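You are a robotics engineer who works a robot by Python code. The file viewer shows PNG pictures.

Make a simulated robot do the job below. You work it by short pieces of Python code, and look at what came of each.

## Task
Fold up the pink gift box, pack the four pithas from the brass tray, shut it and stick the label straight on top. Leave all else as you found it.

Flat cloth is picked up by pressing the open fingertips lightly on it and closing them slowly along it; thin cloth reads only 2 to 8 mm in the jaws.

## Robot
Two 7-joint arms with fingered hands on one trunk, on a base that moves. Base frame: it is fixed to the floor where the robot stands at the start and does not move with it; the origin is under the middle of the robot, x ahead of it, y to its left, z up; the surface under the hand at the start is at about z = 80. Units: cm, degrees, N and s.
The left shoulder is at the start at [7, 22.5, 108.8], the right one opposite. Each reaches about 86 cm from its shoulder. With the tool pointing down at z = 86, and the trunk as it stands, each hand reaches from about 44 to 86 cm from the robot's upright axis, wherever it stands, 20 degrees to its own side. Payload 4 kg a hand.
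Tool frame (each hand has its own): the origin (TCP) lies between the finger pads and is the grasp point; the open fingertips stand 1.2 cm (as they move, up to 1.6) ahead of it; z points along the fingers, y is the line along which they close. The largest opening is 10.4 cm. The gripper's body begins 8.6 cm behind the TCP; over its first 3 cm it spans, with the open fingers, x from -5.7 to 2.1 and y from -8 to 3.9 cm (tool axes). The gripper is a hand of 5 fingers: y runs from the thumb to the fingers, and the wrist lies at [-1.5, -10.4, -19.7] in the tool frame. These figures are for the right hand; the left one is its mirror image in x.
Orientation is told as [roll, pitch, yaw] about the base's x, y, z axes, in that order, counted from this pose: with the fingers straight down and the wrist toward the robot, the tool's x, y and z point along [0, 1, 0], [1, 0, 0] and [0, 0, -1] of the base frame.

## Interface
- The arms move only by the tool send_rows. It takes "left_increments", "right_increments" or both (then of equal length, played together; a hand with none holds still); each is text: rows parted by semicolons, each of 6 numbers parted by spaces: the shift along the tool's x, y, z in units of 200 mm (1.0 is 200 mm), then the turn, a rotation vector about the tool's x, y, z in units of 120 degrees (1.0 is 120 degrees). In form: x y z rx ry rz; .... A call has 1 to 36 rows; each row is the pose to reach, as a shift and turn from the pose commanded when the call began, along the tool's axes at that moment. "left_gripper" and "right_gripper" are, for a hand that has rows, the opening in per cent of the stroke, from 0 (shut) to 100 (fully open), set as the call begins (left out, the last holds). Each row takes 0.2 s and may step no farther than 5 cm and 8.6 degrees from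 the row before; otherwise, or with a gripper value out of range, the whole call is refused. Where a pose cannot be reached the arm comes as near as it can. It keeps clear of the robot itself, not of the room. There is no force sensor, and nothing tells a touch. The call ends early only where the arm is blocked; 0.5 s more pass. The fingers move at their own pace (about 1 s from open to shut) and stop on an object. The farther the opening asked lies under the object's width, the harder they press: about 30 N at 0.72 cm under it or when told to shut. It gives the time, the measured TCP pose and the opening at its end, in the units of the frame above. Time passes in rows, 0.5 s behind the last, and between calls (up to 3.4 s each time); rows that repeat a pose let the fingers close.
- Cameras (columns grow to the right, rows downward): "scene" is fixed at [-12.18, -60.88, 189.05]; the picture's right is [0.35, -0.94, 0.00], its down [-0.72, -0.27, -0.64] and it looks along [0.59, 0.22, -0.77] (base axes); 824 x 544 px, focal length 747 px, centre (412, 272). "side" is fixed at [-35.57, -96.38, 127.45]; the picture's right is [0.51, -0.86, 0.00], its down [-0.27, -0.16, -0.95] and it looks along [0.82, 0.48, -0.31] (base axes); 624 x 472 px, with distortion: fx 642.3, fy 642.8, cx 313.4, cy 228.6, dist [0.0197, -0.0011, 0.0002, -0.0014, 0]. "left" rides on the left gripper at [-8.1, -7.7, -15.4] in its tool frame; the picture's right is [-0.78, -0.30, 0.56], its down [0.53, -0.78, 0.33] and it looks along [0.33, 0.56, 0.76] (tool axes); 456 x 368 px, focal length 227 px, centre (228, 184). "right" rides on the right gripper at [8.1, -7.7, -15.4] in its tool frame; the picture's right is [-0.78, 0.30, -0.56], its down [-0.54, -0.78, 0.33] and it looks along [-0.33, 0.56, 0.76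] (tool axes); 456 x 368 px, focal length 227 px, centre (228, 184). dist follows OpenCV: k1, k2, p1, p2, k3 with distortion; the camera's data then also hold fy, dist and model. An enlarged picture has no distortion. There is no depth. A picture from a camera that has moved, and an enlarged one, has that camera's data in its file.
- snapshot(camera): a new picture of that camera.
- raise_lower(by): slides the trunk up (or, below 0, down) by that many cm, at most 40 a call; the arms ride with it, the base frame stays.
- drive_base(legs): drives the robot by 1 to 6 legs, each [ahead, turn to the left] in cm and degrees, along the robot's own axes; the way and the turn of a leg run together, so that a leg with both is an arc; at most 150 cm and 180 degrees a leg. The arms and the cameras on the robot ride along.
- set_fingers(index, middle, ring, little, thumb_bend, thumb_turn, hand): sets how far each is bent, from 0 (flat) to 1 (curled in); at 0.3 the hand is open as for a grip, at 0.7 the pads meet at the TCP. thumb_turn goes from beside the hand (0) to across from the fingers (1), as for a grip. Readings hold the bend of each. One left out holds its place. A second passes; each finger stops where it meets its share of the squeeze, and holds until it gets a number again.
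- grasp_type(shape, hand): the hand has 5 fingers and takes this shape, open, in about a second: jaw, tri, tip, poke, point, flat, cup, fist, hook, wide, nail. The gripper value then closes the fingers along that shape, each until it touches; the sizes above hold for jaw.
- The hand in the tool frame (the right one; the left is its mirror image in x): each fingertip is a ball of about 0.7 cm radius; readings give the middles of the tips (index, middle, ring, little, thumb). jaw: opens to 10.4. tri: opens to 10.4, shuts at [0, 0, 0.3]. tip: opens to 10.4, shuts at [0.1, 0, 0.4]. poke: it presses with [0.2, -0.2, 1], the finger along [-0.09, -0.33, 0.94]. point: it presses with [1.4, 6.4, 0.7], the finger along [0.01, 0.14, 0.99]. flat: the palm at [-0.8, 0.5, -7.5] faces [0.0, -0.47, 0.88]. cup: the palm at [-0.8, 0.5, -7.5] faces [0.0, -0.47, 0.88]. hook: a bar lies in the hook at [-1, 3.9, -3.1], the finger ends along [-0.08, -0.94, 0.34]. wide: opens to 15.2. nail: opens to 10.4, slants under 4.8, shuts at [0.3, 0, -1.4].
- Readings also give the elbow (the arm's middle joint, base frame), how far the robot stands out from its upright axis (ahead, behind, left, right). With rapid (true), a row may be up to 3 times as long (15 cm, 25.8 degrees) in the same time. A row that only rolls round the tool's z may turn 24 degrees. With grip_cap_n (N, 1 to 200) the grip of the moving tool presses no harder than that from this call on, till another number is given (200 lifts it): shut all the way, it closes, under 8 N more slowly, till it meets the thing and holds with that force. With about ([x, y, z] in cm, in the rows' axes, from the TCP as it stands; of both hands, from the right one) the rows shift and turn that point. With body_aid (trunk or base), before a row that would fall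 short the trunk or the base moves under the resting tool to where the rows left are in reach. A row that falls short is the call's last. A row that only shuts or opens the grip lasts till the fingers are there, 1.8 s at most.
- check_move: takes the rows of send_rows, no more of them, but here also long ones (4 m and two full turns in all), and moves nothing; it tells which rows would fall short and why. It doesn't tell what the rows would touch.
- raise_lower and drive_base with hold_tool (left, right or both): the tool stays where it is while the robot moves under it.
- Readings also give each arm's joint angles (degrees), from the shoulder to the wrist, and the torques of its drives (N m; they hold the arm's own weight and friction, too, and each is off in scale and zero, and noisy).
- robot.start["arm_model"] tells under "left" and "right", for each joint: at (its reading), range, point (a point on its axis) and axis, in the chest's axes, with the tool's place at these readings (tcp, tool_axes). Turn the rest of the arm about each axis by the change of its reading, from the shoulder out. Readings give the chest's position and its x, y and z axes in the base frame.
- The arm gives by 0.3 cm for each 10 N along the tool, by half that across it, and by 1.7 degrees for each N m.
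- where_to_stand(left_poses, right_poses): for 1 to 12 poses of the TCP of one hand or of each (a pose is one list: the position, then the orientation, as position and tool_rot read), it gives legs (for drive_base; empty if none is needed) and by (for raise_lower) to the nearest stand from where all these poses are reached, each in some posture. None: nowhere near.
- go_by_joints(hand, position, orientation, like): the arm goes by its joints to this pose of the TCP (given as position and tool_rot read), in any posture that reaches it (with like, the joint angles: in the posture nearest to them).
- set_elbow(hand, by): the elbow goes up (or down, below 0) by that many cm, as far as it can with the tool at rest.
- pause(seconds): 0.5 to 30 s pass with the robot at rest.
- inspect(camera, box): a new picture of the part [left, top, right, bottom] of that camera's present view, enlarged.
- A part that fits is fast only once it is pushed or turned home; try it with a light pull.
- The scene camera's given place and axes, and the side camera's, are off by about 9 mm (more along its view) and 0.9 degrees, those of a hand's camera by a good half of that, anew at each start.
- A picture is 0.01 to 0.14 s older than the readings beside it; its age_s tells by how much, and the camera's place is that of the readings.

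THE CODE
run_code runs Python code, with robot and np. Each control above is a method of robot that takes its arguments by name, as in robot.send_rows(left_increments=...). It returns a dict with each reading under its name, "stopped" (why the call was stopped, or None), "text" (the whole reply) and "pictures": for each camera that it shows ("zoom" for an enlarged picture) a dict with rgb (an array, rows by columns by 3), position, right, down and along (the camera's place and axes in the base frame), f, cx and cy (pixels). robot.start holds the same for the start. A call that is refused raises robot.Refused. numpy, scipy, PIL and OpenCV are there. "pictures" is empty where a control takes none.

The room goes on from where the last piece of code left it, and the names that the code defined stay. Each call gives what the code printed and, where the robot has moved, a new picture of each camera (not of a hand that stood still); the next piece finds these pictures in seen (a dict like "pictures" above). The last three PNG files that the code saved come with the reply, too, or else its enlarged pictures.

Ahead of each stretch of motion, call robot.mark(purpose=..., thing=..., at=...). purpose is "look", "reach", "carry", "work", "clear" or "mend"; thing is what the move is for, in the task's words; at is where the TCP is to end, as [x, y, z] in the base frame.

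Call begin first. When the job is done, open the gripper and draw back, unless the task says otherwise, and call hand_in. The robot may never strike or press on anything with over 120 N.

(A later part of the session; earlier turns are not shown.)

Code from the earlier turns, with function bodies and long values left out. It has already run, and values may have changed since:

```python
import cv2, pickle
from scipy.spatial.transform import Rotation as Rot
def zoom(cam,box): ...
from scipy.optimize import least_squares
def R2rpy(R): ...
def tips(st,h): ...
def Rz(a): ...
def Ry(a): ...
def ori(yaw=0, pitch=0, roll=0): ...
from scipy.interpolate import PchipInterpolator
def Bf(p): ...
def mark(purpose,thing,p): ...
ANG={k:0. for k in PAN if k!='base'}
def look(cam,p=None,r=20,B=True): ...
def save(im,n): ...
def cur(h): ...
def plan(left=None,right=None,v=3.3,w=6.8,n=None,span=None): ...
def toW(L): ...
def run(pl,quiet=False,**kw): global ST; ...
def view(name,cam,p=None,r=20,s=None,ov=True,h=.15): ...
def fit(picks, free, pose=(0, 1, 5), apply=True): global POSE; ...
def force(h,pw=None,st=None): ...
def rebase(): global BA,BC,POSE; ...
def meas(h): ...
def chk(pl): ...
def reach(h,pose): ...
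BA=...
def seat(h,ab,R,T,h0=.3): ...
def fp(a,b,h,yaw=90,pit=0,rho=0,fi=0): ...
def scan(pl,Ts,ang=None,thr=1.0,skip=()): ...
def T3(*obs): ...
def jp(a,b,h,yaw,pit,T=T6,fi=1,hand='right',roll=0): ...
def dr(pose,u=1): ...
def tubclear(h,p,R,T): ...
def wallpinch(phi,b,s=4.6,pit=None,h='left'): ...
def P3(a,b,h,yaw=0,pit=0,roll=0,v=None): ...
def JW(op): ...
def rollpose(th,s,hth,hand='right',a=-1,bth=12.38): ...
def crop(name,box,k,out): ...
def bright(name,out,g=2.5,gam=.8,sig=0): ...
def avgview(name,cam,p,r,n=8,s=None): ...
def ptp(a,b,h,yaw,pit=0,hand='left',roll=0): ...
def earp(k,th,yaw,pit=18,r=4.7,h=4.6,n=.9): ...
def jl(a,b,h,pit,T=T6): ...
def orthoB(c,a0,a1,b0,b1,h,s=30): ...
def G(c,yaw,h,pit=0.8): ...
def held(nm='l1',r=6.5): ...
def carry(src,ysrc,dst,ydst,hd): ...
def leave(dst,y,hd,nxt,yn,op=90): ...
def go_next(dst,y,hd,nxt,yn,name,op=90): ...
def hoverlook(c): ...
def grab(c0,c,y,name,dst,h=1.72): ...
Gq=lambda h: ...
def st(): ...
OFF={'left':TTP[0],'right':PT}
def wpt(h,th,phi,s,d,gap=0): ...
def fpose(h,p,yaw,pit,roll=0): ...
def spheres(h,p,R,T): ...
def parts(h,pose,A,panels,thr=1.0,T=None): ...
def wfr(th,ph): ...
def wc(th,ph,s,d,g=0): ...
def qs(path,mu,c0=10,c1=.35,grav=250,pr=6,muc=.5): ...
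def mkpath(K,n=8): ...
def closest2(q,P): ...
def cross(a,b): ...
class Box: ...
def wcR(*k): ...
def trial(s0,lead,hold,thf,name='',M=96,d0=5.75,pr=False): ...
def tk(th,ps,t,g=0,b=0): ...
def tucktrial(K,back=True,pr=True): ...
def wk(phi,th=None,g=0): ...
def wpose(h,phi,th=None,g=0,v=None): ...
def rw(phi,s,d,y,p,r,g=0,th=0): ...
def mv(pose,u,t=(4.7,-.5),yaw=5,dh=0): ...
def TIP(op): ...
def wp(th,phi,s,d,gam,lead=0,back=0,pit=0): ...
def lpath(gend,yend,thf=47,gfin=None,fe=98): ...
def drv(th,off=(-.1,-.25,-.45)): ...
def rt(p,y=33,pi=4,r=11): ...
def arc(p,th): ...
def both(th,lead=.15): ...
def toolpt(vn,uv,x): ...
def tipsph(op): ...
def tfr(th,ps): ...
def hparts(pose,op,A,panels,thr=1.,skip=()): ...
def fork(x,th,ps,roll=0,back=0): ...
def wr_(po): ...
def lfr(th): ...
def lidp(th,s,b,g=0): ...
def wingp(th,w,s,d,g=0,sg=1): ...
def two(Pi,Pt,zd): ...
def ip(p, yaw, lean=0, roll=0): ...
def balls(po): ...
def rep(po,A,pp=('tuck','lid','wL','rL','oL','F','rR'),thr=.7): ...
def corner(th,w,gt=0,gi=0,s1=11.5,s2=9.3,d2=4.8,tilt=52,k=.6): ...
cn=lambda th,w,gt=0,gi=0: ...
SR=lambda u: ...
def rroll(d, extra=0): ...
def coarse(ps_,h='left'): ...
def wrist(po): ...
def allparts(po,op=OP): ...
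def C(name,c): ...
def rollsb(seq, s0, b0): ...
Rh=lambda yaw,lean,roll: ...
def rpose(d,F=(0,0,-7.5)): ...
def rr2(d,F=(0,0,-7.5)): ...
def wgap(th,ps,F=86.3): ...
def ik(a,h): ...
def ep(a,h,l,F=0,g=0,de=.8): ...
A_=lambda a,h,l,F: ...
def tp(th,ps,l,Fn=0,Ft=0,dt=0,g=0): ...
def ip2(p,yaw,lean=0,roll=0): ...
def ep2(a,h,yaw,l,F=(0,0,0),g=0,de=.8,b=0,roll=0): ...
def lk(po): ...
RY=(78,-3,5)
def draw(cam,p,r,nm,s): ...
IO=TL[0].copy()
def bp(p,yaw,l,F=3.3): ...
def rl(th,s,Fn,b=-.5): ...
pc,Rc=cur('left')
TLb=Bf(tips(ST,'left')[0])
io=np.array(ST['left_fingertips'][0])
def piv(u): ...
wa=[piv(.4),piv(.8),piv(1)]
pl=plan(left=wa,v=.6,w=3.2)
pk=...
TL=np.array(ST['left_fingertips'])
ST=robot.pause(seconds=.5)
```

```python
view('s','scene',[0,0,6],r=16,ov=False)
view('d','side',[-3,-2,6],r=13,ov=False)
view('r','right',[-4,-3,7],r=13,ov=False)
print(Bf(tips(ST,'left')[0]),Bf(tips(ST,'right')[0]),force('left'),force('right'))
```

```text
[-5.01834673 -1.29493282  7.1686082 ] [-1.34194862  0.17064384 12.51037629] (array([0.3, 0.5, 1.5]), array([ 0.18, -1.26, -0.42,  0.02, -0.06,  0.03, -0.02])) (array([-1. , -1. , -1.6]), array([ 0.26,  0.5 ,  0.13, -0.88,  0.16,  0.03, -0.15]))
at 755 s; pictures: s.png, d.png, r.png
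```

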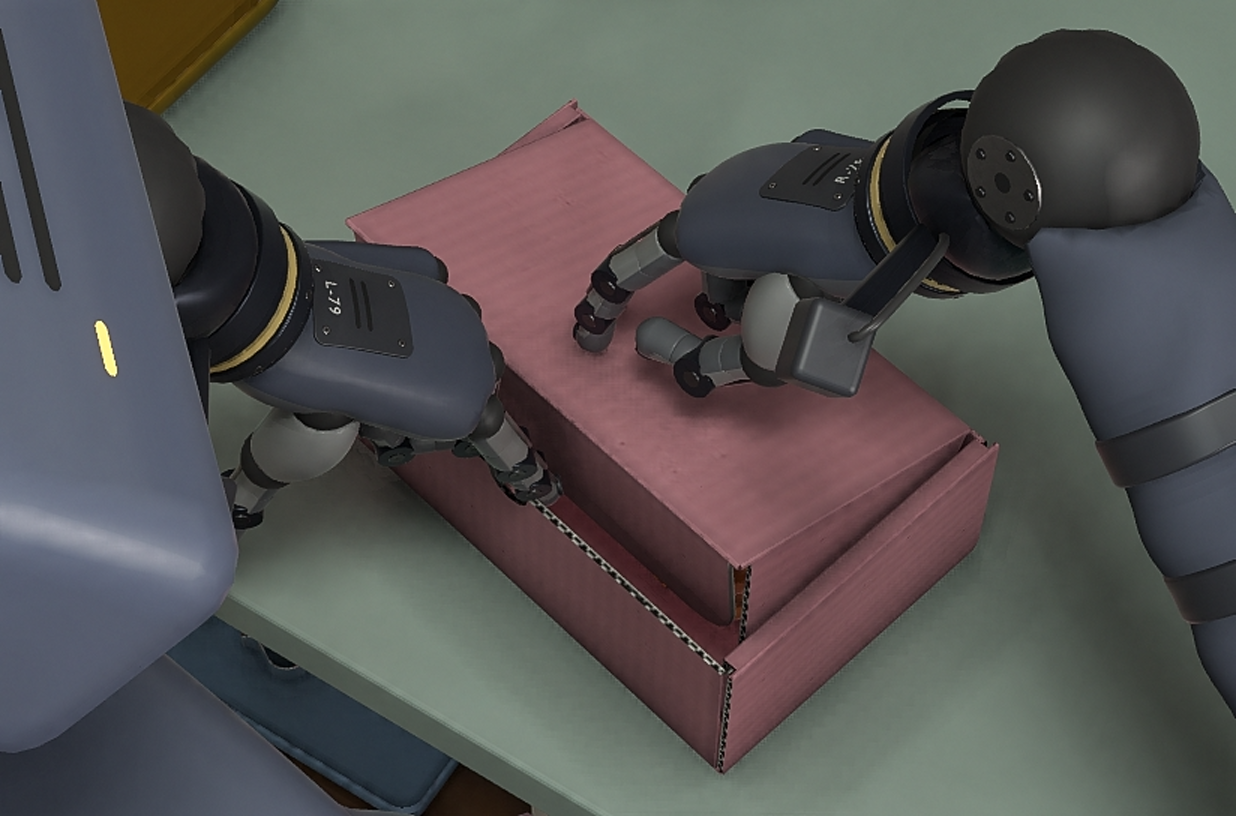

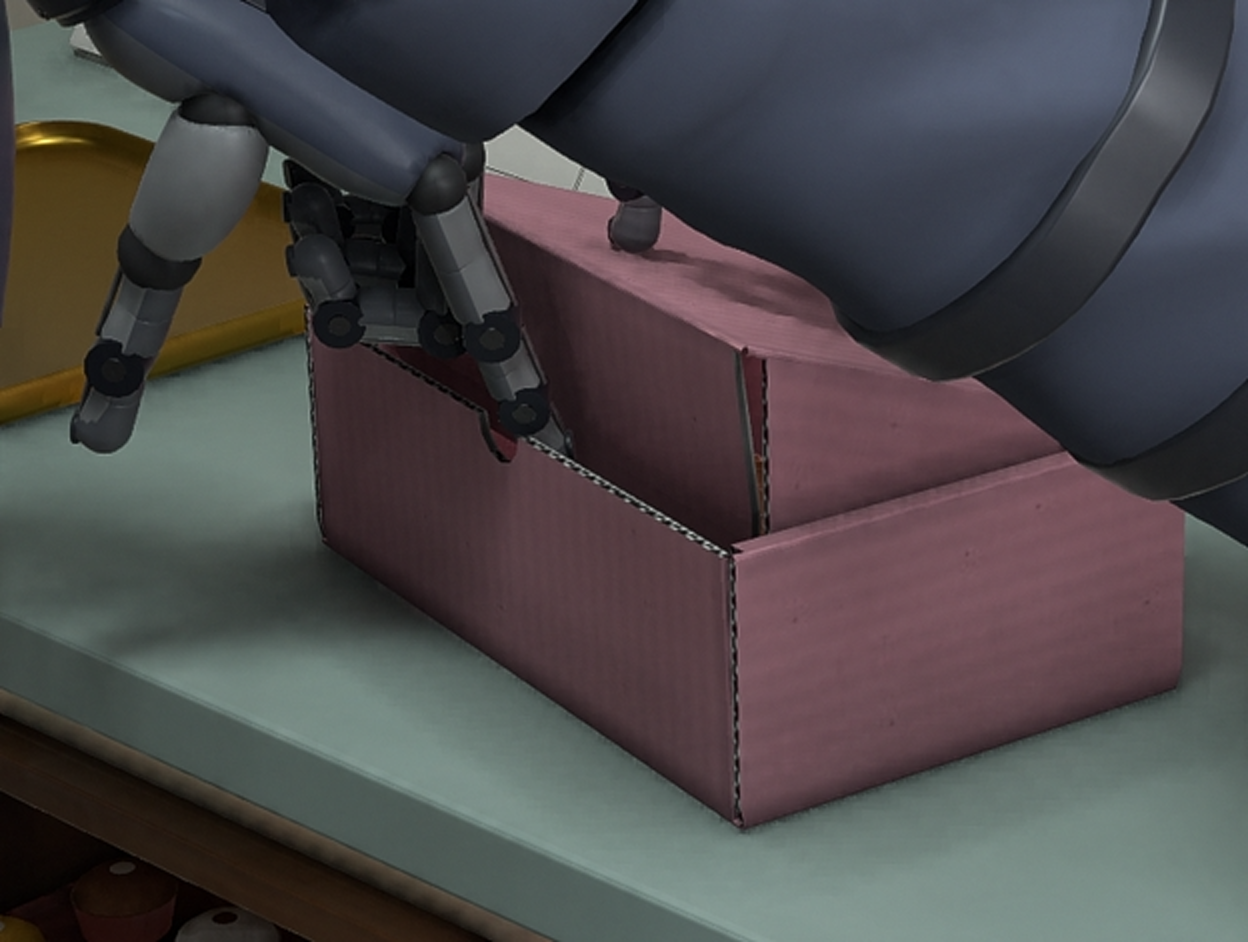

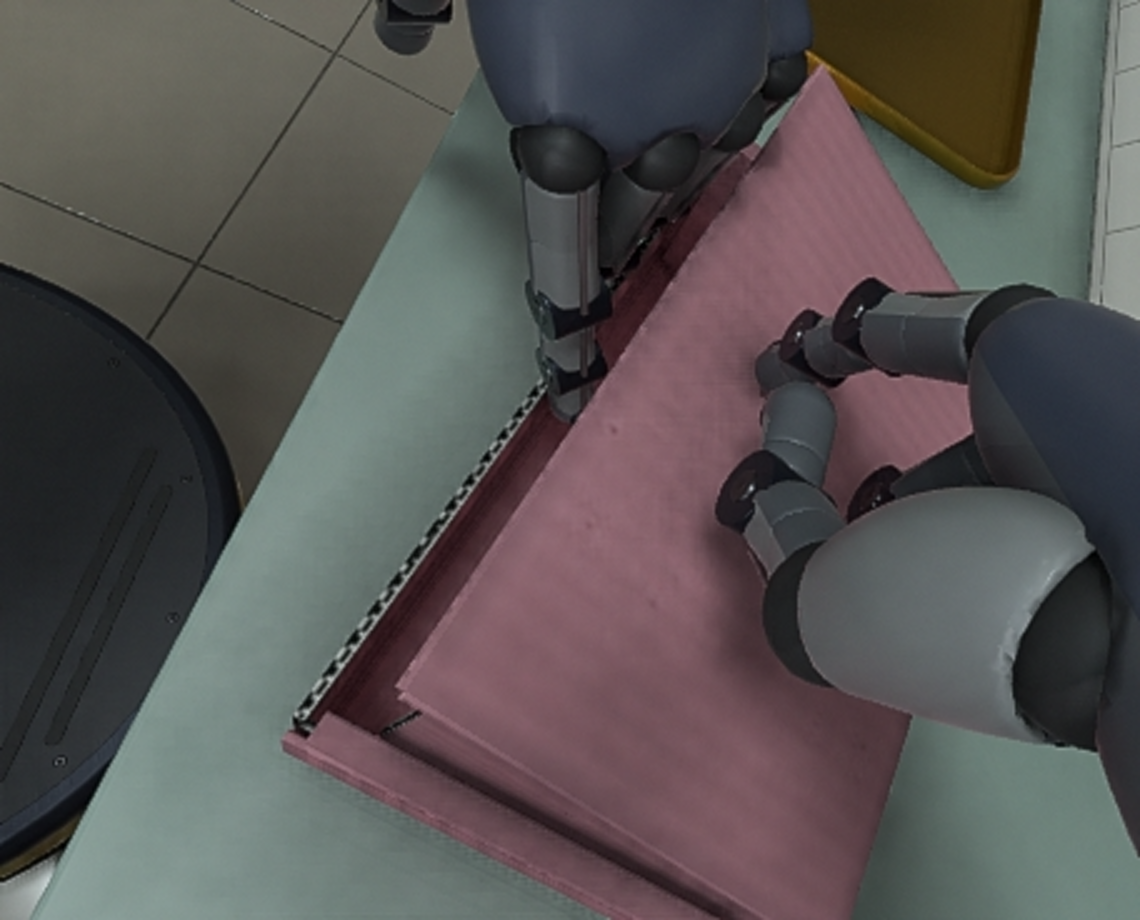

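```python
print({k:round(float(v),1) for k,v in ANG.items()})
fit([('s','base',(-7.18,-11.6,0),(721,772)),('s','oR',(-7.2,-19.17,.15),(728,674)),('s','oR',(7.2,-19.17,.15),(998,446)),('s','oL',(7.2,19.17,.15),(573,101)),
('s','lid',(28.45,-10.5,.15),(737,568)),('s','lid',(28.45,10.5,.15),(346,222)),
('d','base',(-7.18,-11.6,0),(741,828)),('d','base',(7.18,-11.6,0),(1178,688)),('d','base',(-7.18,11.6,0),(322,542)),('d','lid',(28.45,-10.5,.15),(745,349)),
('r','oR',(-7.2,-19.17,.15),(283,742)),('r','lid',(28.45,-10.5,.15),(398,688)),('r','lid',(28.45,10.5,.15),(822,66))],['lid'])
rebase()
print(Bf(tips(ST,'left')).round(2),Bf(tips(ST,'right')[0]))
print(cur('left')[0],meas('left')[0],cur('right')[0],meas('right')[0])
print(OFF,IO,RY)
```

```text
{'F': 89.7, 'K': 90.0, 'lid': 64.9, 'tuck': 113.0, 'eFL': 90.0, 'eKL': 90.0, 'oL': 90.0, 'rL': 89.0, 'iL': 91.0, 'wL': 89.0, 'eFR': 88.0, 'eKR': 88.0, 'oR': 90.0, 'rR': 88.0, 'iR': 92.0, 'wR': 89.0}
pose [ 1.16 -0.09  0.    0.    0.    3.92] {'lid': 69.5} res [0.21 0.1  0.28 0.09 0.1  0.04 0.19 0.12 0.22 0.09 0.49 0.15 0.14]
box [ 52.17 -38.97  79.79] -24.72
[[ -6.25  -0.77   7.17]
 [-11.07   3.    12.56]
 [-10.58   4.46  13.6 ]
 [ -9.92   5.37  14.23]
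 [-16.37   5.78   8.19]] [-2.48062852  0.43601616 12.51037629]
[-11.39020512   2.53091798   7.81752048] [-11.40689198   2.53168824   7.82460014] [-0.4514564  -5.81615546 12.44008903] [-0.5367138  -5.75156151 12.60460014]
{'left': array([0.02, 5.86, 0.18]), 'right': array([ 1.42,  6.3 , -0.03])} [0.06 4.7  0.5 ] (78, -3, 5)
at 755 s; pictures: none, as the robot has not moved
```

```python
c=C('scene',zoom('scene',[115,135,255,228]));save(cv2.resize(c['rgb'],None,fx=1.5,fy=1.5,interpolation=cv2.INTER_CUBIC),'lab');cL=c
c=C('scene',zoom('scene',[290,130,430,240]));save(cv2.resize(c['rgb'],None,fx=1.5,fy=1.5,interpolation=cv2.INTER_CUBIC),'card')
LW=np.array([[63.11,24.44,87.37],[60.98,16.94,87.37],[72.19,14.11,87.37],[74.33,21.57,87.37]])
print(np.array([Bf(p) for p in LW]).round(2))
c=look('scene')
def bp(c,uv,z):
    d=c['along']+c['right']*(uv[0]-c['cx'])/c['f']+c['down']*(uv[1]-c['cy'])/c['f'];return c['position']+d*(z-c['position'][2])/d[2]
for uv in [(88,252),(125,276),(330,400),(480,483),(240,128)]: print(uv,bp(c,uv,79.79).round(1))
cl=look('left');save(cv2.resize(cl['rgb'],None,fx=2.5,fy=2.5,interpolation=cv2.INTER_CUBIC),'l')
```

```text
[[-16.58  62.17   7.58]
 [-15.38  54.47   7.58]
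 [ -4.01  56.59   7.58]
 [ -5.19  64.26   7.58]]
(88, 252) [52.2 29.8 79.8]
(125, 276) [49.8 19.7 79.8]
(330, 400) [ 40.1 -27.   79.8]
(480, 483) [ 35.5 -54.5  79.8]
(240, 128) [94.8 20.7 79.8]
at 755 s; pictures: lab.png, card.png, l.png
```

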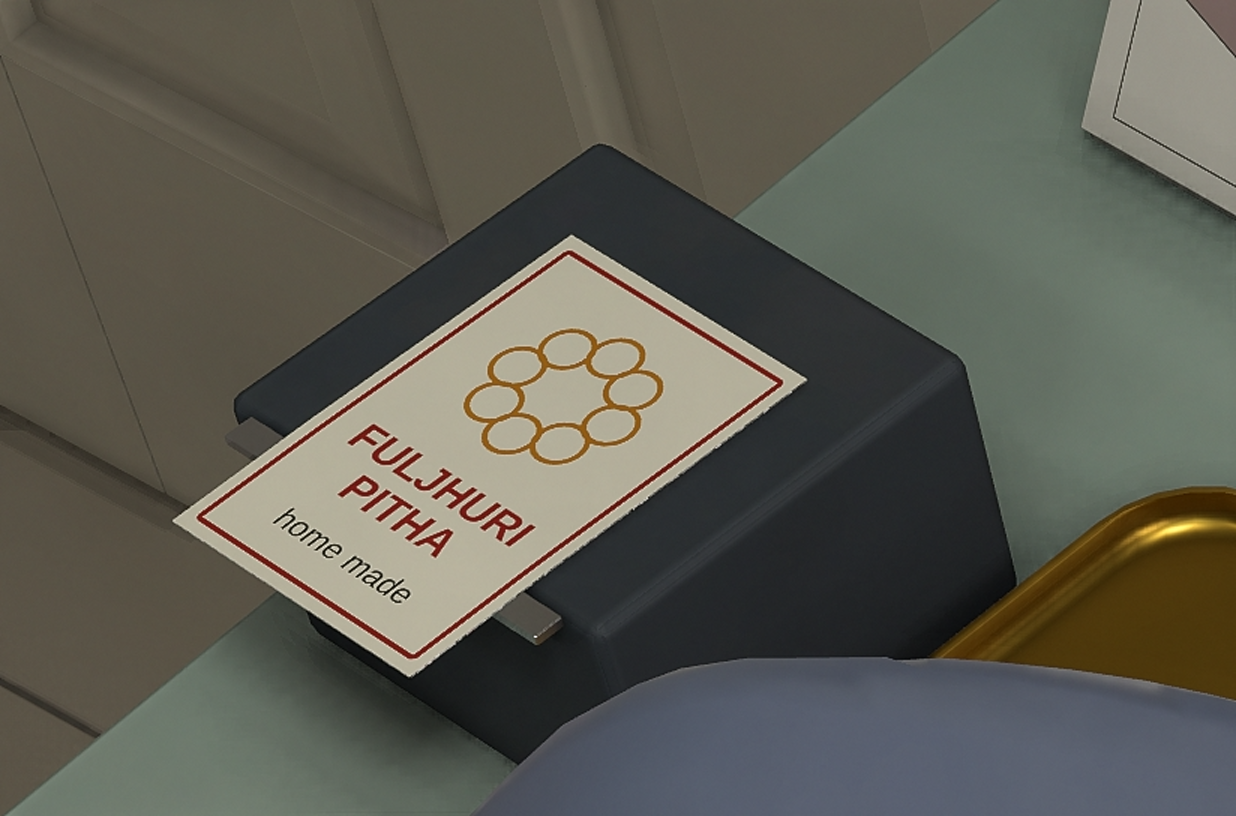

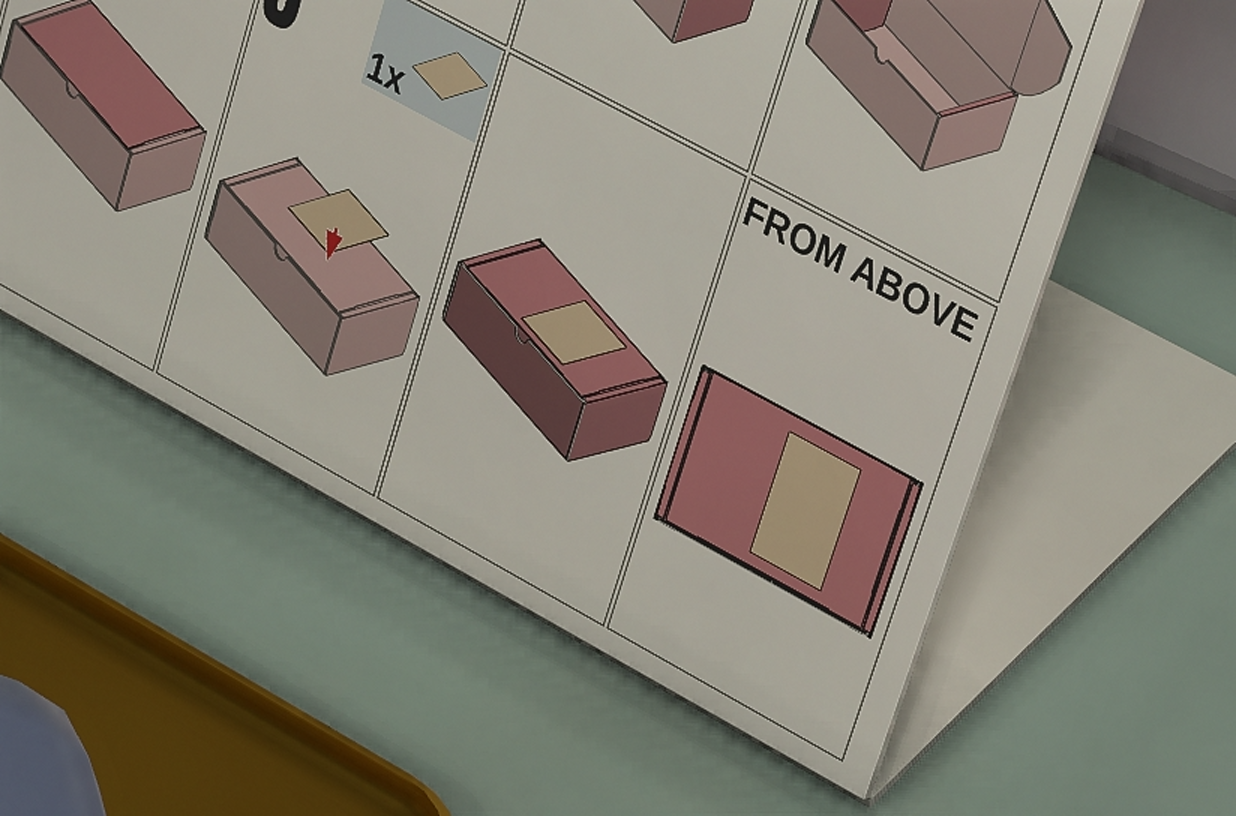

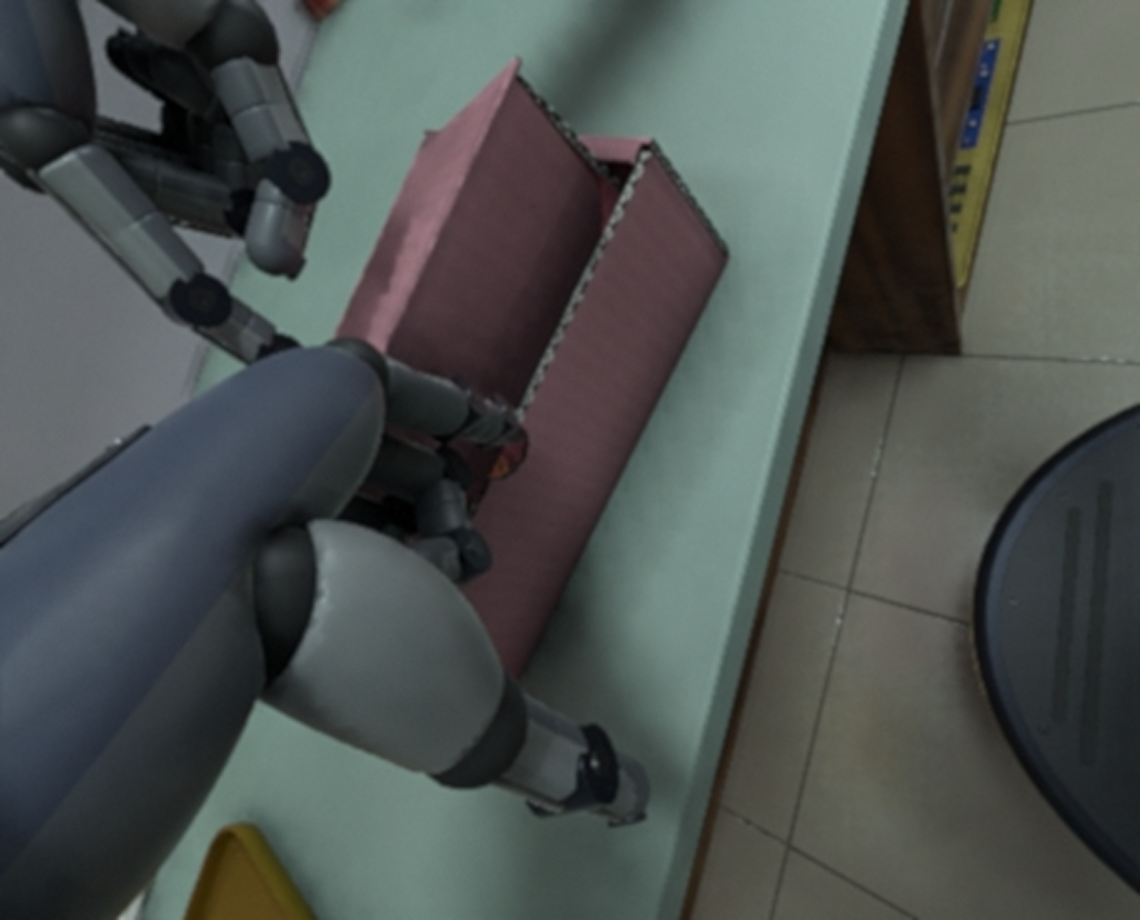

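```python
p0,Rl=cur('left')
ws=[(p0+[-.15,0,1.1],Rl,1.0),(p0+[-1.0,0.1,2.2],Rl,1.2),(p0+[-3.0,1.5,3.2],Rl,1.8)]
print([reach('left',w) for w in ws])
pl=plan(left=ws)
if chk(pl):
    mark('clear','pink gift box',ws[-1][0]);run(pl)
    view('s','scene',[0,0,6],r=16,ov=False);view('d','side',[-3,-2,6],r=13,ov=False);view('r','right',[-4,-3,7],r=13,ov=False)
    print(Bf(tips(ST,'left')[0]),Bf(tips(ST,'right')[0]),force('left'),force('right'))
```

```text
[27.0, 25.8, 23.5]
5 rows: left hand would fall short: row 5 (row 5: joint 4, 6, 7 at its end (1 is at the shoulder); short by 1.0 cm and 0.0 degrees; the last pose is in reach with the trunk moved by 5.0 cm; with body_aid the robot looks for a place from which the rows are in reach)
left
at 755 s; pictures: scene, side
```

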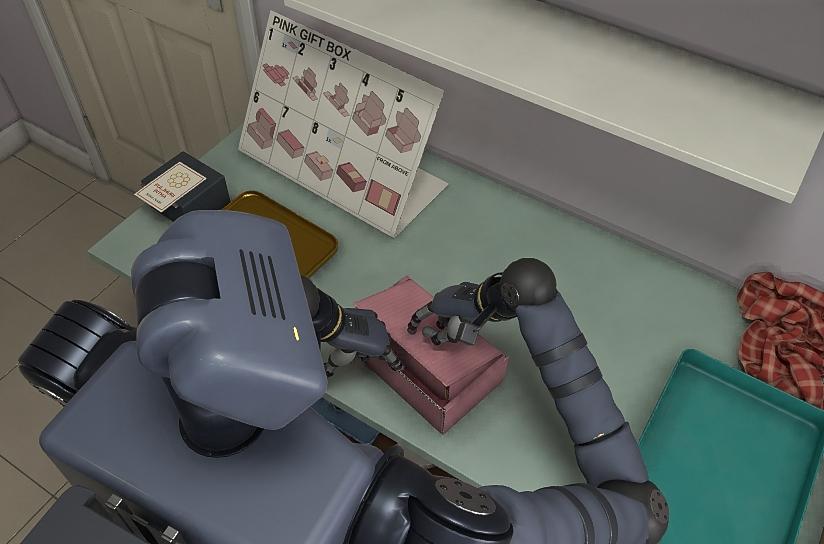

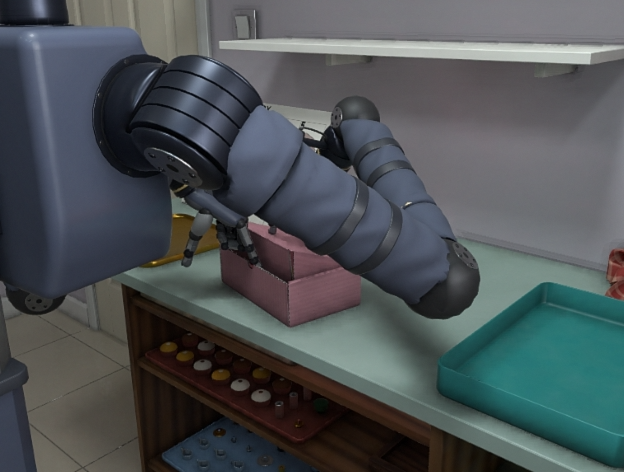

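```python
LB=np.array([Bf(p) for p in LW]);Ln=(LB[0]+LB[1])/2;Ld=(LB[2]+LB[3])/2-Ln;LY=np.degrees(np.arctan2(Ld[1],Ld[0]));Ld/=np.linalg.norm(Ld);print(Ln,LY)
PO=np.array([0,0,.35])
def lp(p,yaw,pit,roll=0): R=ori(yaw,pit,roll);return (np.array(p,float)-R@PO,R)
p0,Rl=cur('left');tip0=p0+Rl@np.array(ST['left_fingertips'][0]);print(tip0,R2rpy(Rl))
def about(d,dy,dp): 
    R=Rz(dy)@Ry(-dp)@Rl;return (tip0+d-R@np.array(ST['left_fingertips'][0]),R)
ws=[about([-.12,0,1.1],1,1),about([-.9,0,2.2],5,4),about([-2.5,.5,3.0],12,10)]
print([reach('left',w) for w in ws])
coarse(ws)
for dy in (0,15,30):
  for pit in (65,80):
    g=lp(Ln+Ld*1.2,LY+dy,pit);pre=lp(Ln-Ld*5+[0,0,1],LY+dy,pit)
    mid=lp([-12,12,12],-10,35);mid2=lp([-16,35,12],5,55)
    print(dy,pit,[reach('left',w) for w in (mid,mid2,pre,g)]);coarse(ws+[mid,mid2,pre,g])
```

```text
[-15.9819784   58.32108964   7.58460014] 10.462231656735122
[-6.22450712 -0.76257023  7.1560829 ] [  4.05555315   4.75106707 -32.33966107]
[26.6, 24.5, 21.3]
left hand would fall short: row 2, 3 (row 2: joint 5, 7 at its end (1 is at the shoulder); short by 1.1 cm and 4.0 degrees; the last pose is in reach with the trunk moved by 5.0 cm; with body_aid the robot looks for a place from which the rows are in reach)
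left 
0 65 [20.9, 33.5, 53.4, 55.3]
left hand would fall short: row 2, 3, 4, 5, 6, 7 (row 2: joint 5, 7 at its end (1 is at the shoulder); short by 1.1 cm and 4.0 degrees; another posture of the arm reaches the last pose; with body_aid the robot looks for a place from which the rows are in reach)
left 
0 80 [20.9, 33.5, 57.0, 59.1]
left hand would fall short: row 2, 3, 4, 5, 6, 7 (row 2: joint 5, 7 at its end (1 is at the shoulder); short by 1.1 cm and 4.0 degrees; another posture of the arm reaches the last pose; with body_aid the robot looks for a place from which the rows are in reach)
left 
15 65 [20.9, 33.5, 48.8, 51.0]
left hand would fall short: row 2, 3, 4, 5, 6, 7 (row 2: joint 5, 7 at its end (1 is at the shoulder); short by 1.1 cm and 4.0 degrees; another posture of the arm reaches the last pose; with body_aid the robot looks for a place from which the rows are in reach)
left 
15 80 [20.9, 33.5, 53.0, 55.2]
left hand would fall short: row 2, 3, 4, 5, 6, 7 (row 2: joint 5, 7 at its end (1 is at the shoulder); short by 1.1 cm and 4.0 degrees; another posture of the arm reaches the last pose; with body_aid the robot looks for a place from which the rows are in reach)
left 
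30 65 [20.9, 33.5, 45.1, 47.7]
left hand would fall short: row 2, 3, 4, 5, 6, 7 (row 2: joint 5, 7 at its end (1 is at the shoulder); short by 1.1 cm and 4.0 degrees; another posture of the arm reaches the last pose; with body_aid the robot looks for a place from which the rows are in reach)
left 
30 80 [20.9, 33.5, 49.7, 52.3]
left hand would fall short: row 2, 3, 4, 5, 6, 7 (row 2: joint 5, 7 at its end (1 is at the shoulder); short by 1.1 cm and 4.0 degrees; another posture of the arm reaches the last pose; with body_aid the robot looks for a place from which the rows are in reach)
left
at 755 s; pictures: scene, side
```

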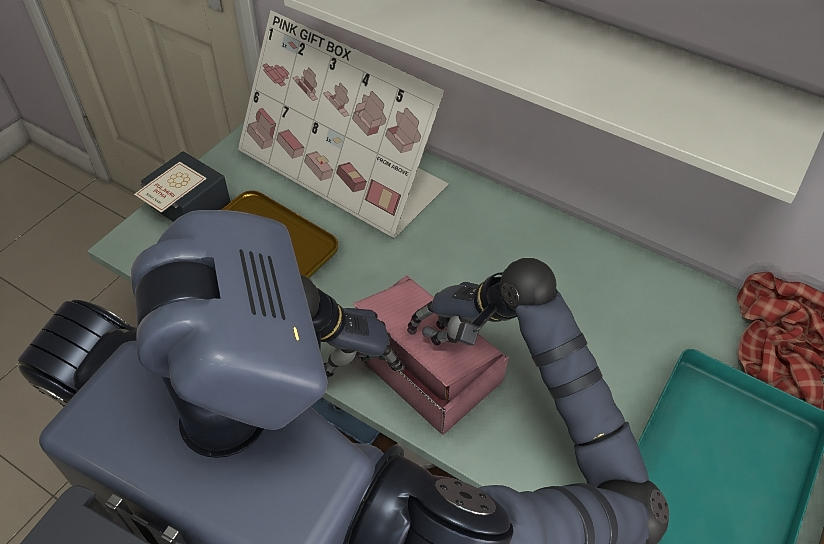

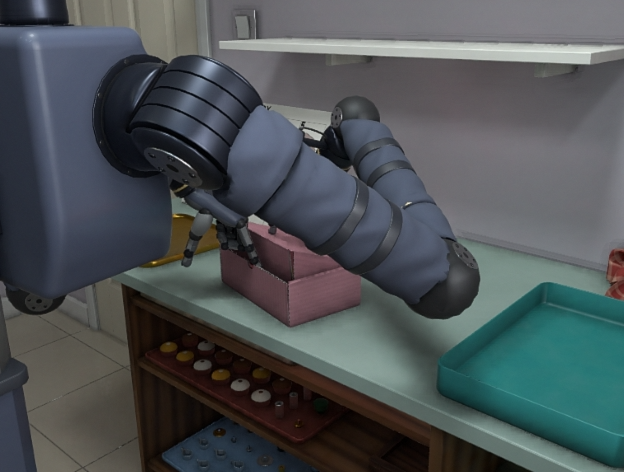

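```python
AM=robot.start['arm_model']['left']
AM=robot.start['arm_model']
def fkq(q,h='left',ch=None):
    m=AM[h];R=np.eye(3);t=np.zeros(3);P=[]
    Cp,hd=ch or (np.array(ST['chest position']),ST['robot x, y, heading'][2]);Rc=Rz(hd)
    for i in range(7):
        ax=np.array(m['axis'][i]);ax=ax/np.linalg.norm(ax);p=np.array(m['point'][i]);P.append(Rc@(R@p+t)+Cp)
        Ri=Rot.from_rotvec(ax*np.radians(q[i]-m['at'][i])).as_matrix();t=t+R@(p-Ri@p);R=R@Ri
    return Rc@(R@np.array(m['tcp'])+t)+Cp,Rc@R@np.array(m['tool_axes']).T,np.array(P)
p,R,P=fkq(ST['left_joint angles']);print(p,R2rpy(R),P.round(1))
def ikq(poseB,q0,h='left',ch=None,wq=.01,mg=2,ez=None):
    pw,Rw=toW([poseB])[0];rg=np.array(AM[h]['range']);q0=np.array(q0,float)
    def res(q):
        p,R,P=fkq(q,h,ch);r=np.r_[p-pw,np.degrees(Rot.from_matrix(R@Rw.T).as_rotvec())*.3,wq*(q-q0)]
        return r if ez is None else np.r_[r,.05*(P[3][2]-ez)]
    s=least_squares(res,np.clip(q0,rg[:,0]+mg+.01,rg[:,1]-mg-.01),bounds=(rg[:,0]+mg,rg[:,1]-mg))
    return s.x,float(np.linalg.norm(s.fun[:6]))
rng=np.random.default_rng(0)
def sols(pose,n=14,h='left',ch=None):
    rg=np.array(AM[h]['range']);o=[]
    for i in range(n):
        q,e=ikq(pose,rng.uniform(rg[:,0],rg[:,1]),h,ch,wq=.001)
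        if e<.2:
            el=fkq(q,h,ch)[2][3];o.append((q.round(0),el.round(0)))
    return sorted(o,key=lambda x:x[1][2])
for nm,pose in [('g0',lp(Ln+Ld*1.2,LY,75)),('g20',lp(Ln+Ld*1.2,LY+20,75)),('pl0',lp([-4.6,-2,12],0,70)),('pl20',lp([-4.6,-2,12],20,70)),('pl-20',lp([-4.6,-2,12],-20,70))]:
    print(nm,reach('left',pose))
    for q,e in sols(pose): print('  ',q,e)
```

```text
[ 42.88047031 -31.97634542  87.57523707] [  3.98426543   4.62405954 -57.34668506] [[ 15.7 -17.7 117.6]
 [ 16.4 -10.7 117.5]
 [ 18.4  -9.6 107.9]
 [ 24.4  -8.3  85.5]
 [ 29.8 -14.   91.9]
 [ 38.2 -24.5 108.1]
 [ 40.1 -26.8 103.5]]
g0 57.7
   [  5.  26.  48.  59. -49.  68.  71.] [22.  4. 89.]
   [   3.   28.   44.   59.  137.  -65. -111.] [21.  6. 89.]
   [ 24.  17.  79.  59. -88.  87.  79.] [31. -1. 89.]
   [  36.   16.   97.   59. -110.  100.   77.] [36. -1. 92.]
   [ -10.   51.    4.   59. -162.  -60. -141.] [17. 15. 97.]
   [ -10.   51.    4.   59. -162.  -60. -141.] [17. 15. 97.]
   [  52.   21.  121.   59.   39. -113. -113.] [41.  0. 98.]
   [   7.   70.  -51.   59. -116.  -74. -159.] [ 22.  19. 105.]
   [  41.   73. -104.   59.  -95.  -86. -162.] [ 27.  19. 108.]
   [  38.   73.  -99.   59.  -96.  -85. -162.] [ 27.  19. 108.]
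   [  65.   67. -145.   59.  104.   96.   19.] [ 32.  18. 110.]
g20 52.5
   [  25.    2.   82.   77.   91.  -71. -106.] [31. -9. 88.]
   [ -9.  24.  33.  77. -12.  37.  41.] [15.  4. 88.]
   [  30.    1.   88.   77.   86.  -76. -106.] [ 33. -10.  89.]
   [  36.    2.   97.   77. -103.   83.   73.] [ 36. -10.  91.]
   [ -18.   41.   12.   77. -144.  -41. -170.] [13. 12. 94.]
   [  62.   13.  132.   77.   38. -108. -123.] [ 45.  -5. 102.]
   [  5.  74. -55.  77.  92.  74.  -8.] [ 22.  20. 107.]
   [  64.   72. -134.   77.  113.   91.   -4.] [ 29.  19. 111.]
pl0 35.3
   [ -6.  22. -58. 120.  80.  43. -83.] [15.  0. 86.]
   [ -23.    8.  -40.  120. -126.  -22.  113.] [ 6. -6. 87.]
   [ -2.  25. -63. 120. -97. -47.  96.] [18.  1. 87.]
   [-31.  -4. -30. 120.   1.  14. -20.] [  1. -12.  89.]
   [ 18.  30. -84. 120.  94.  67. -85.] [27.  3. 89.]
   [ 13.  29. -79. 120.  91.  62. -85.] [25.  3. 89.]
   [ -39.  -21.  -20.  120.  119.  -25. -146.] [ -3. -21.  93.]
pl20 38.9
   [-12.   6. -58. 113.  70.  56. -92.] [11. -8. 85.]
   [  7.  15. -76. 113. -95. -77.  83.] [22. -5. 85.]
   [  -5.   10.  -65.  113. -104.  -64.   86.] [15. -6. 85.]
   [  4.  14. -73. 113. -97. -74.  84.] [20. -5. 85.]
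   [ 13.  16. -82. 113.  89.  84. -97.] [25. -5. 86.]
   [-33. -13. -37. 113.  30.  32. -63.] [ -0. -18.  90.]
   [  42.   12. -110.  113.  -72. -113.   87.] [38. -8. 93.]
   [-39. -21. -32. 113.   8.  29. -45.] [ -3. -22.  93.]
   [  42.   12. -110.  113.  -72. -113.   87.] [38. -8. 93.]
pl-20 34.7
   [ -15.   20.  -36.  122. -162.  -10.  169.] [11.  0. 87.]
   [-18.  16. -31. 122. -17.  10.  21.] [ 9. -2. 87.]
   [-16.  19. -34. 122.   8.  10.  -2.] [10. -0. 87.]
   [-24.   6. -23. 122. -61.  18.  60.] [ 5. -7. 87.]
   [-20.  14. -29. 122. -32.  11.  35.] [ 8. -3. 87.]
   [ -31.  -21.   -6.  122.   91.  -47. -105.] [  1. -21.  90.]
   [ 23.  42. -81. 122. -92. -46. 116.] [29.  8. 94.]
   [ 23.  42. -82. 122.  89.  47. -64.] [29.  8. 94.]
   [ 30.  42. -89. 122.  91.  52. -64.] [31.  8. 95.]
   [  75.   23. -142.  122.  -68.  -95.  125.] [ 47.  -2. 108.]
at 755 s; pictures: none, as the robot has not moved
```

```python
def toB(p,R): return Bf(p),Rz(BA).T@R
p0,Rl=cur('left')
w1=(p0+[-.15,0,1.1],Rl,1.0);w2=(p0+[-1.0,0.1,2.2],Rl,1.2)
q1,e=ikq(w2,ST['left_joint angles'],mg=0);print(q1.round(1),e)
pre=lp(Ln-Ld*7+[0,0,1.5],LY+5,75)
qg,e=ikq(pre,[-5,26,35,70,-30,50,55]);print(qg.round(1),e,fkq(qg)[2][3])
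ti=np.array(ST['left_fingertips'][0]);th_=np.array(ST['left_fingertips'][4])
JP=[]
for t in np.linspace(0,1,13):
    q=q1+(qg-q1)*t;p,R,P=fkq(q);b=toB(p,R);JP.append(b)
    print(round(t,2),(b[0]+b[1]@ti).round(1),(b[0]+b[1]@th_).round(1),R2rpy(b[1]).round(0),'wrist',P[5].round(0),'elb',P[3].round(0))
```

```text
Traceback (most recent call last):
  File "code302", line 4, in <module>
    q1,e=ikq(w2,ST['left_joint angles'],mg=0);print(q1.round(1),e)
         ~~~^^^^^^^^^^^^^^^^^^^^^^^^^^^^^^^^^
  File "code301", line 11, in ikq
    pw,Rw=toW([poseB])[0];rg=np.array(AM[h]['range']);q0=np.array(q0,float)
          ~~~^^^^^^^^^
  File "code17", line 63, in toW
    def toW(L): return [(W(p),Rz(BA)@R) for p,R in L]
                                            ^^^
ValueError: too many values to unpack (expected 2)
at 755 s; pictures: none, as the robot has not moved
```

```python
q1,e=ikq(w2[:2],ST['left_joint angles'],mg=0);print(q1.round(1),e)
pre=lp(Ln-Ld*7+[0,0,1.5],LY+5,75)
qg,e=ikq(pre,[-5,26,35,70,-30,50,55]);print(qg.round(1),e,fkq(qg)[2][3])
ti=np.array(ST['left_fingertips'][0]);th_=np.array(ST['left_fingertips'][4])
JP=[]
for t in np.linspace(0,1,13):
    q=q1+(qg-q1)*t;p,R,P=fkq(q);b=toB(p,R);JP.append(b)
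    print(round(t,2),(b[0]+b[1]@ti).round(1),(b[0]+b[1]@th_).round(1),R2rpy(b[1]).round(0),'wrist',P[5].round(0),'elb',P[3].round(0))
```

```text
[  11.6    4.5  -30.4  139.9 -161.7  114.   172. ] 0.0041066516863436445
[-17.2  28.5  43.7  73.5 -24.5  57.3  63.8] 0.0055514517352831805 [11.22679279  6.88926559 90.04172066]
0.0 [-7.2 -0.7  9.4] [-17.4   5.9  10.4] [  4.   5. -32.] wrist [ 37. -24. 110.] elb [ 25. -10.  86.]
0.08 [-7.6 -0.9  6.6] [-16.5   7.2   7.7] [ -1.   5. -42.] wrist [ 41. -22. 108.] elb [24. -9. 85.]
0.17 [-8.  -0.7  4.8] [-15.8   8.5   5. ] [ -6.   1. -49.] wrist [ 43. -20. 105.] elb [23. -7. 85.]
0.25 [-8.3  0.1  3.9] [-15.3   9.9   2.7] [ -9.  -5. -54.] wrist [ 46. -16. 101.] elb [21. -6. 85.]
0.33 [-8.2  1.8  3.8] [-14.8  11.5   0.9] [-12. -14. -55.] wrist [ 47. -12.  98.] elb [20. -4. 85.]
0.42 [-7.8  4.6  4.5] [-14.2  13.6  -0.4] [-12. -24. -54.] wrist [48. -8. 95.] elb [19. -3. 86.]
0.5 [-7.1  8.7  5.6] [-13.5  16.5  -1.1] [-12. -34. -50.] wrist [48. -3. 92.] elb [18. -1. 86.]
0.58 [-6.6 14.3  7.1] [-12.9  20.5  -1.2] [-10. -43. -44.] wrist [48.  2. 90.] elb [17.  0. 86.]
0.67 [-6.7 21.4  8.7] [-12.7  25.8  -0.8] [ -8. -52. -35.] wrist [46.  8. 87.] elb [16.  2. 87.]
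0.75 [-7.8 29.7 10.3] [-13.4  32.4  -0.1] [ -5. -59. -25.] wrist [44. 13. 86.] elb [14.  3. 88.]
0.83 [-10.5  38.9  11.9] [-15.3  40.1   0.9] [ -3. -66. -14.] wrist [41. 18. 85.] elb [13.  4. 88.]
0.92 [-15.   48.3  13.5] [-19.   48.4   2.1] [ -0. -71.  -0.] wrist [38. 23. 84.] elb [12.  6. 89.]
1.0 [-21.5  57.4  15.1] [-24.6  56.7   3.4] [  0. -75.  15.] wrist [34. 27. 84.] elb [11.  7. 90.]
at 755 s; pictures: none, as the robot has not moved
```

```python
def boxd(P,lo,hi):
    d=np.maximum(np.maximum(lo-P,P-hi),0);ins=np.minimum(np.max(np.maximum(lo-P,P-hi),axis=1),0);return np.linalg.norm(d,axis=1)+ins
Nn,Ps,rs=tipsph(10.4);Ps=np.vstack([Ps,[[1.1,5.9,.4],[-8.1,-7.7,-15.4]]]);rs=np.r_[rs,.7,3];Ps4,rs4=tipsph(4)[1:];Ps4=np.vstack([Ps4,[[1.1,2.7,.4],[-8.1,-7.7,-15.4]]])
rg=np.array(AM['left']['range']);Kn=14
def clear(b,t):
    P=(Ps if t<.3 else Ps4)@b[1].T+b[0]
    d1=np.minimum(boxd(P,np.array([-7.2,-11.7,0]),np.array([7.2,11.7,8])),boxd(P,np.array([-5.9,-10.6,0]),np.array([7.2,10.6,12.7])))-rs
    return d1.min(),(P[:,2]-rs).min()
def resp(x):
    Q=np.vstack([q1,x.reshape(-1,7),qg]);r=list((np.diff(Q,2,axis=0)*.12).ravel());Bs=[toB(*fkq(q)[:2]) for q in Q]
    T=np.array([b[0] for b in Bs]);r+=list((np.diff(T,2,axis=0)*.35).ravel())
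    for i in range(1,Kn):
        t=i/Kn;d,z=clear(Bs[i],t);r+=[3*max(0,min(3.5,.9+i*.9)-d),2*max(0,6.5-z) if t<.8 else 0]
    return np.array(r)
X0=np.array([q1+(qg-q1)*t for t in np.linspace(0,1,Kn+1)[1:-1]]);X0[:,5]-=30*np.sin(np.linspace(0,np.pi,Kn+1)[1:-1])
lo=np.tile(rg[:,0]+3,Kn-1);hi=np.tile(rg[:,1]-3,Kn-1)
s=least_squares(resp,np.clip(X0.ravel(),lo+.1,hi-.1),bounds=(lo,hi),max_nfev=25)
Q=np.vstack([q1,s.x.reshape(-1,7),qg]);JP=[]
for i,q in enumerate(Q):
    p,R,P=fkq(q);b=toB(p,R);JP.append(b)
    print(i,q.round(0),(b[0]+b[1]@ti).round(1),R2rpy(b[1]).round(0),np.round(clear(b,i/Kn),1),'wr',P[5].round(0))
```

```text
0 [  12.    5.  -30.  140. -162.  114.  172.] [-7.2 -0.7  9.4] [  4.   5. -32.] [0.2 8.5] wr [ 37. -24. 110.]
1 [   9.    7.  -28.  136. -139.  104.  159.] [-10.2  -7.7   9.5] [ -2.  -4. -57.] [1.8 7.8] wr [ 39. -23. 108.]
2 [   7.   10.  -22.  132. -121.   92.  148.] [-10.1  -9.1  13.1] [ -3. -20. -65.] [2.6 8.2] wr [ 42. -21. 106.]
3 [   7.   13.  -10.  128. -109.   78.  142.] [-4.1 -2.9 17.9] [ -1. -34. -56.] [ 3.  10.3] wr [ 45. -15. 105.]
4 [   8.   15.   -2.  121. -112.   67.  134.] [ 3.1  7.6 18.1] [ 11. -37. -47.] [ 3.3 10. ] wr [ 48. -10. 104.]
5 [   7.   16.    2.  115. -112.   60.  128.] [ 6.2 13.4 16.9] [ 13. -40. -41.] [ 4.1 10.4] wr [ 50.  -8. 101.]
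6 [   5.   17.    5.  111. -104.   56.  123.] [ 6.  16.7 15.6] [ 10. -44. -36.] [6.9 8.7] wr [50. -5. 98.]
7 [  1.  18.   9. 107. -92.  53. 117.] [ 4.6 20.2 14.8] [  2. -49. -28.] [9.6 7.3] wr [50. -1. 95.]
8 [ -2.  19.  14. 103. -80.  52. 110.] [ 2.8 24.8 14.6] [ -6. -54. -19.] [13.5  6.7] wr [49.  3. 92.]
9 [ -4.  21.  19.  98. -70.  52. 104.] [ 0.6 30.5 14.9] [ -8. -58. -13.] [18.9  6.6] wr [48.  7. 91.]
10 [ -5.  24.  24.  94. -62.  54.  96.] [-2.2 36.5 15.4] [ -3. -61. -13.] [24.8  6.5] wr [47. 12. 90.]
11 [ -8.  28.  30.  89. -55.  55.  88.] [-5.8 42.1 16. ] [  7. -62. -16.] [29.9  6.5] wr [45. 18. 90.]
12 [-11.  29.  36.  84. -47.  57.  80.] [-10.3  47.5  16. ] [ 10. -65. -12.] [34.4  5. ] wr [42. 22. 89.]
13 [-14.  29.  40.  79. -36.  57.  72.] [-15.5  52.6  15.7] [  8. -70.  -2.] [38.2  2.6] wr [38. 25. 87.]
14 [-17.  28.  44.  74. -25.  57.  64.] [-21.5  57.4  15.1] [  0. -75.  15.] [41.6  0. ] wr [34. 27. 84.]
at 755 s; pictures: none, as the robot has not moved
```

```python
Kn=16
tA=toB(*fkq(q1)[:2]);tA=tA[0]+tA[1]@ti;tE=pre[0]+pre[1]@ti
line=PchipInterpolator([tA[1],3,12,35,tE[1]],[[tA[0],tA[2]],[-8.8,11.8],[-8.5,14],[-10.5,15.5],[tE[0],tE[2]]])
def resp(x):
    Q=np.vstack([q1,x.reshape(-1,7),qg]);r=list((np.diff(Q,2,axis=0)*.15).ravel());Bs=[toB(*fkq(q)[:2]) for q in Q]
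    T=np.array([b[0]+b[1]@ti for b in Bs]);r+=list((np.diff(T,2,axis=0)*.7).ravel())
    Rs=Rot.from_matrix(np.array([b[1] for b in Bs]));dR=np.degrees((Rs[1:]*Rs[:-1].inv()).as_rotvec());r+=list((dR*.1).ravel())+list((np.diff(dR,axis=0)*.2).ravel())
    for i in range(1,Kn):
        t=i/Kn;d,z=clear(Bs[i],t);r+=[4*max(0,min(2.5,.7+i*.6)-d),2*max(0,5.5-z) if t<.8 else 0,1.5*max(0,T[i-1][1]+.5-T[i][1])]
        r+=list(.35*(T[i][[0,2]]-line(np.clip(T[i][1],tA[1],tE[1]))))
    return np.array(r)
X0=np.array([np.array([np.interp(t,np.linspace(0,1,15),Q[:,j]) for j in range(7)]) for t in np.linspace(0,1,Kn+1)[1:-1]])
lo=np.tile(rg[:,0]+3,Kn-1);hi=np.tile(rg[:,1]-3,Kn-1)
s=least_squares(resp,np.clip(X0.ravel(),lo+.1,hi-.1),bounds=(lo,hi),max_nfev=40)
Q2=np.vstack([q1,s.x.reshape(-1,7),qg]);JP=[]
for i,q in enumerate(Q2):
    p,R,P=fkq(q);b=toB(p,R);JP.append(b)
    print(i,q.round(0),(b[0]+b[1]@ti).round(1),R2rpy(b[1]).round(0),np.round(clear(b,i/Kn),1),'wr',P[5].round(0))
```

```text
0 [  12.    5.  -30.  140. -162.  114.  172.] [-7.2 -0.7  9.4] [  4.   5. -32.] [0.2 8.5] wr [ 37. -24. 110.]
1 [  10.   11.  -17.  141. -143.  111.  168.] [-8.3  3.1 10.3] [ -0.   1. -36.] [1.2 9.3] wr [ 40. -18. 110.]
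2 [   7.   18.   -5.  140. -129.  105.  164.] [-9.   7.1 11.6] [ -2.  -4. -38.] [ 1.9 10. ] wr [ 41. -12. 110.]
3 [   4.   24.    6.  138. -117.   98.  159.] [-9.2 11.3 12.9] [ -2.  -9. -38.] [ 2.5 10.3] wr [ 42.  -7. 110.]
4 [  -1.   29.   14.  134. -107.   91.  152.] [-9.1 15.5 14. ] [ -2. -14. -37.] [ 5.4 10.2] wr [ 42.  -2. 109.]
5 [  -5.   32.   21.  129. -100.   84.  145.] [-9.1 19.7 14.7] [ -1. -19. -36.] [11.4 11. ] wr [ 43.   3. 108.]
6 [-10.  35.  27. 124. -92.  78. 137.] [-9.2 23.9 15.2] [  0. -24. -34.] [15.  10.7] wr [ 43.   7. 106.]
7 [-14.  36.  31. 118. -86.  72. 129.] [-9.5 28.  15.4] [  2. -30. -31.] [18.6 10.3] wr [ 42.  11. 104.]
8 [-17.  36.  34. 113. -79.  68. 121.] [-10.   32.   15.5] [  3. -35. -28.] [22.2  9.7] wr [ 42.  14. 102.]
9 [-19.  36.  36. 107. -72.  64. 113.] [-10.7  35.8  15.6] [  5. -40. -25.] [25.7  9.1] wr [ 41.  17. 100.]
10 [-21.  35.  38. 102. -66.  61. 105.] [-11.7  39.4  15.6] [  6. -45. -22.] [29.   8.6] wr [40. 20. 98.]
11 [-22.  34.  40.  97. -59.  59.  98.] [-12.9  42.8  15.5] [  7. -50. -18.] [32.3  8. ] wr [39. 22. 96.]
12 [-22.  33.  41.  93. -52.  58.  90.] [-14.4  45.9  15.5] [  8. -55. -14.] [35.5  7.5] wr [37. 24. 93.]
13 [-21.  32.  42.  88. -45.  57.  83.] [-16.   49.   15.4] [  8. -60.  -9.] [38.5  6.8] wr [36. 25. 91.]
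14 [-20.  30.  43.  83. -38.  57.  76.] [-17.8  51.9  15.3] [  8. -65.  -3.] [40.1  4.5] wr [35. 26. 88.]
15 [-19.  29.  43.  78. -31.  57.  70.] [-19.6  54.7  15.2] [  5. -70.   5.] [41.   2.2] wr [34. 27. 86.]
16 [-17.  28.  44.  74. -25.  57.  64.] [-21.5  57.4  15.1] [  0. -75.  15.] [41.6  0. ] wr [34. 27. 84.]
at 755 s; pictures: none, as the robot has not moved
```

```python
ws=[w1,w2,(*JP[1],3.),JP[2],JP[3]]
coarse([w[:2] for w in ws]+JP[4:])
pl=plan(left=ws)
if chk(pl):
    mark('clear','pink gift box',ws[-1][0]);run(pl)
    view('s','scene',[0,0,6],r=16,ov=False);view('d','side',[-3,-2,6],r=13,ov=False);view('r','right',[-4,-3,7],r=13,ov=False)
    print(Bf(tips(ST,'left')[0]),Bf(tips(ST,'right')[0]),force('left'),force('right'))
```

```text
every row is in reach
left 
8 rows: ok
t 757.1 stopped None
left B [-14.    15.11  12.02] rpy [ -2.4  -9.3 -38.3] err [-0.06  0.06 -0.11] [-0.2 -0.2 -0.2] open 9.42 tip [0.33, 0.93, 0.95, 0.96, 0.34, 0.97]
   tips [[-9.74, 11.81, 12.51], [-14.18, 16.65, 16.54], [-13.65, 18.28, 17.28], [-12.96, 19.24, 17.78], [-18.59, 18.77, 11.0]]
   q [3.7, 21.1, 7.4, 137.4, -117.3, 100.6, 156.4] tau [5.7, 3.47, 1.4, 4.29, 0.21, -0.77, 0.0]
right B [-0.54 -5.77 12.6 ] rpy [ 5.4  3.4 94.7] err [-0.09  0.04  0.16] [ 0.2  0.2 -0.2] open 0.0 point [0.29, 1.0, 1.0, 1.0, 0.98, 0.87]
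   tips [[-2.47, 0.34, 12.39], [0.93, -5.98, 18.29], [2.57, -6.2, 18.72], [3.8, -6.01, 18.96], [-2.35, -2.65, 15.31]]
   q [43.8, 32.5, -41.3, 115.0, 73.6, -88.8, -12.9] tau [11.86, 3.49, 4.06, 1.45, 0.37, 0.43, -0.22]
[-9.73797456 11.80947495 12.50983188] [-2.46859061  0.33604694 12.38814951] (array([-0.4,  0.4,  0.5]), array([-0.  , -0.63, -0.55,  0.92, -0.13,  0.02,  0.05])) (array([-0.5, -0.7, -1.8]), array([ 0.44,  0.74,  0.06, -0.92,  0.17,  0.04, -0.16]))
at 763 s; pictures: scene, left, side, s.png, d.png, r.png
```

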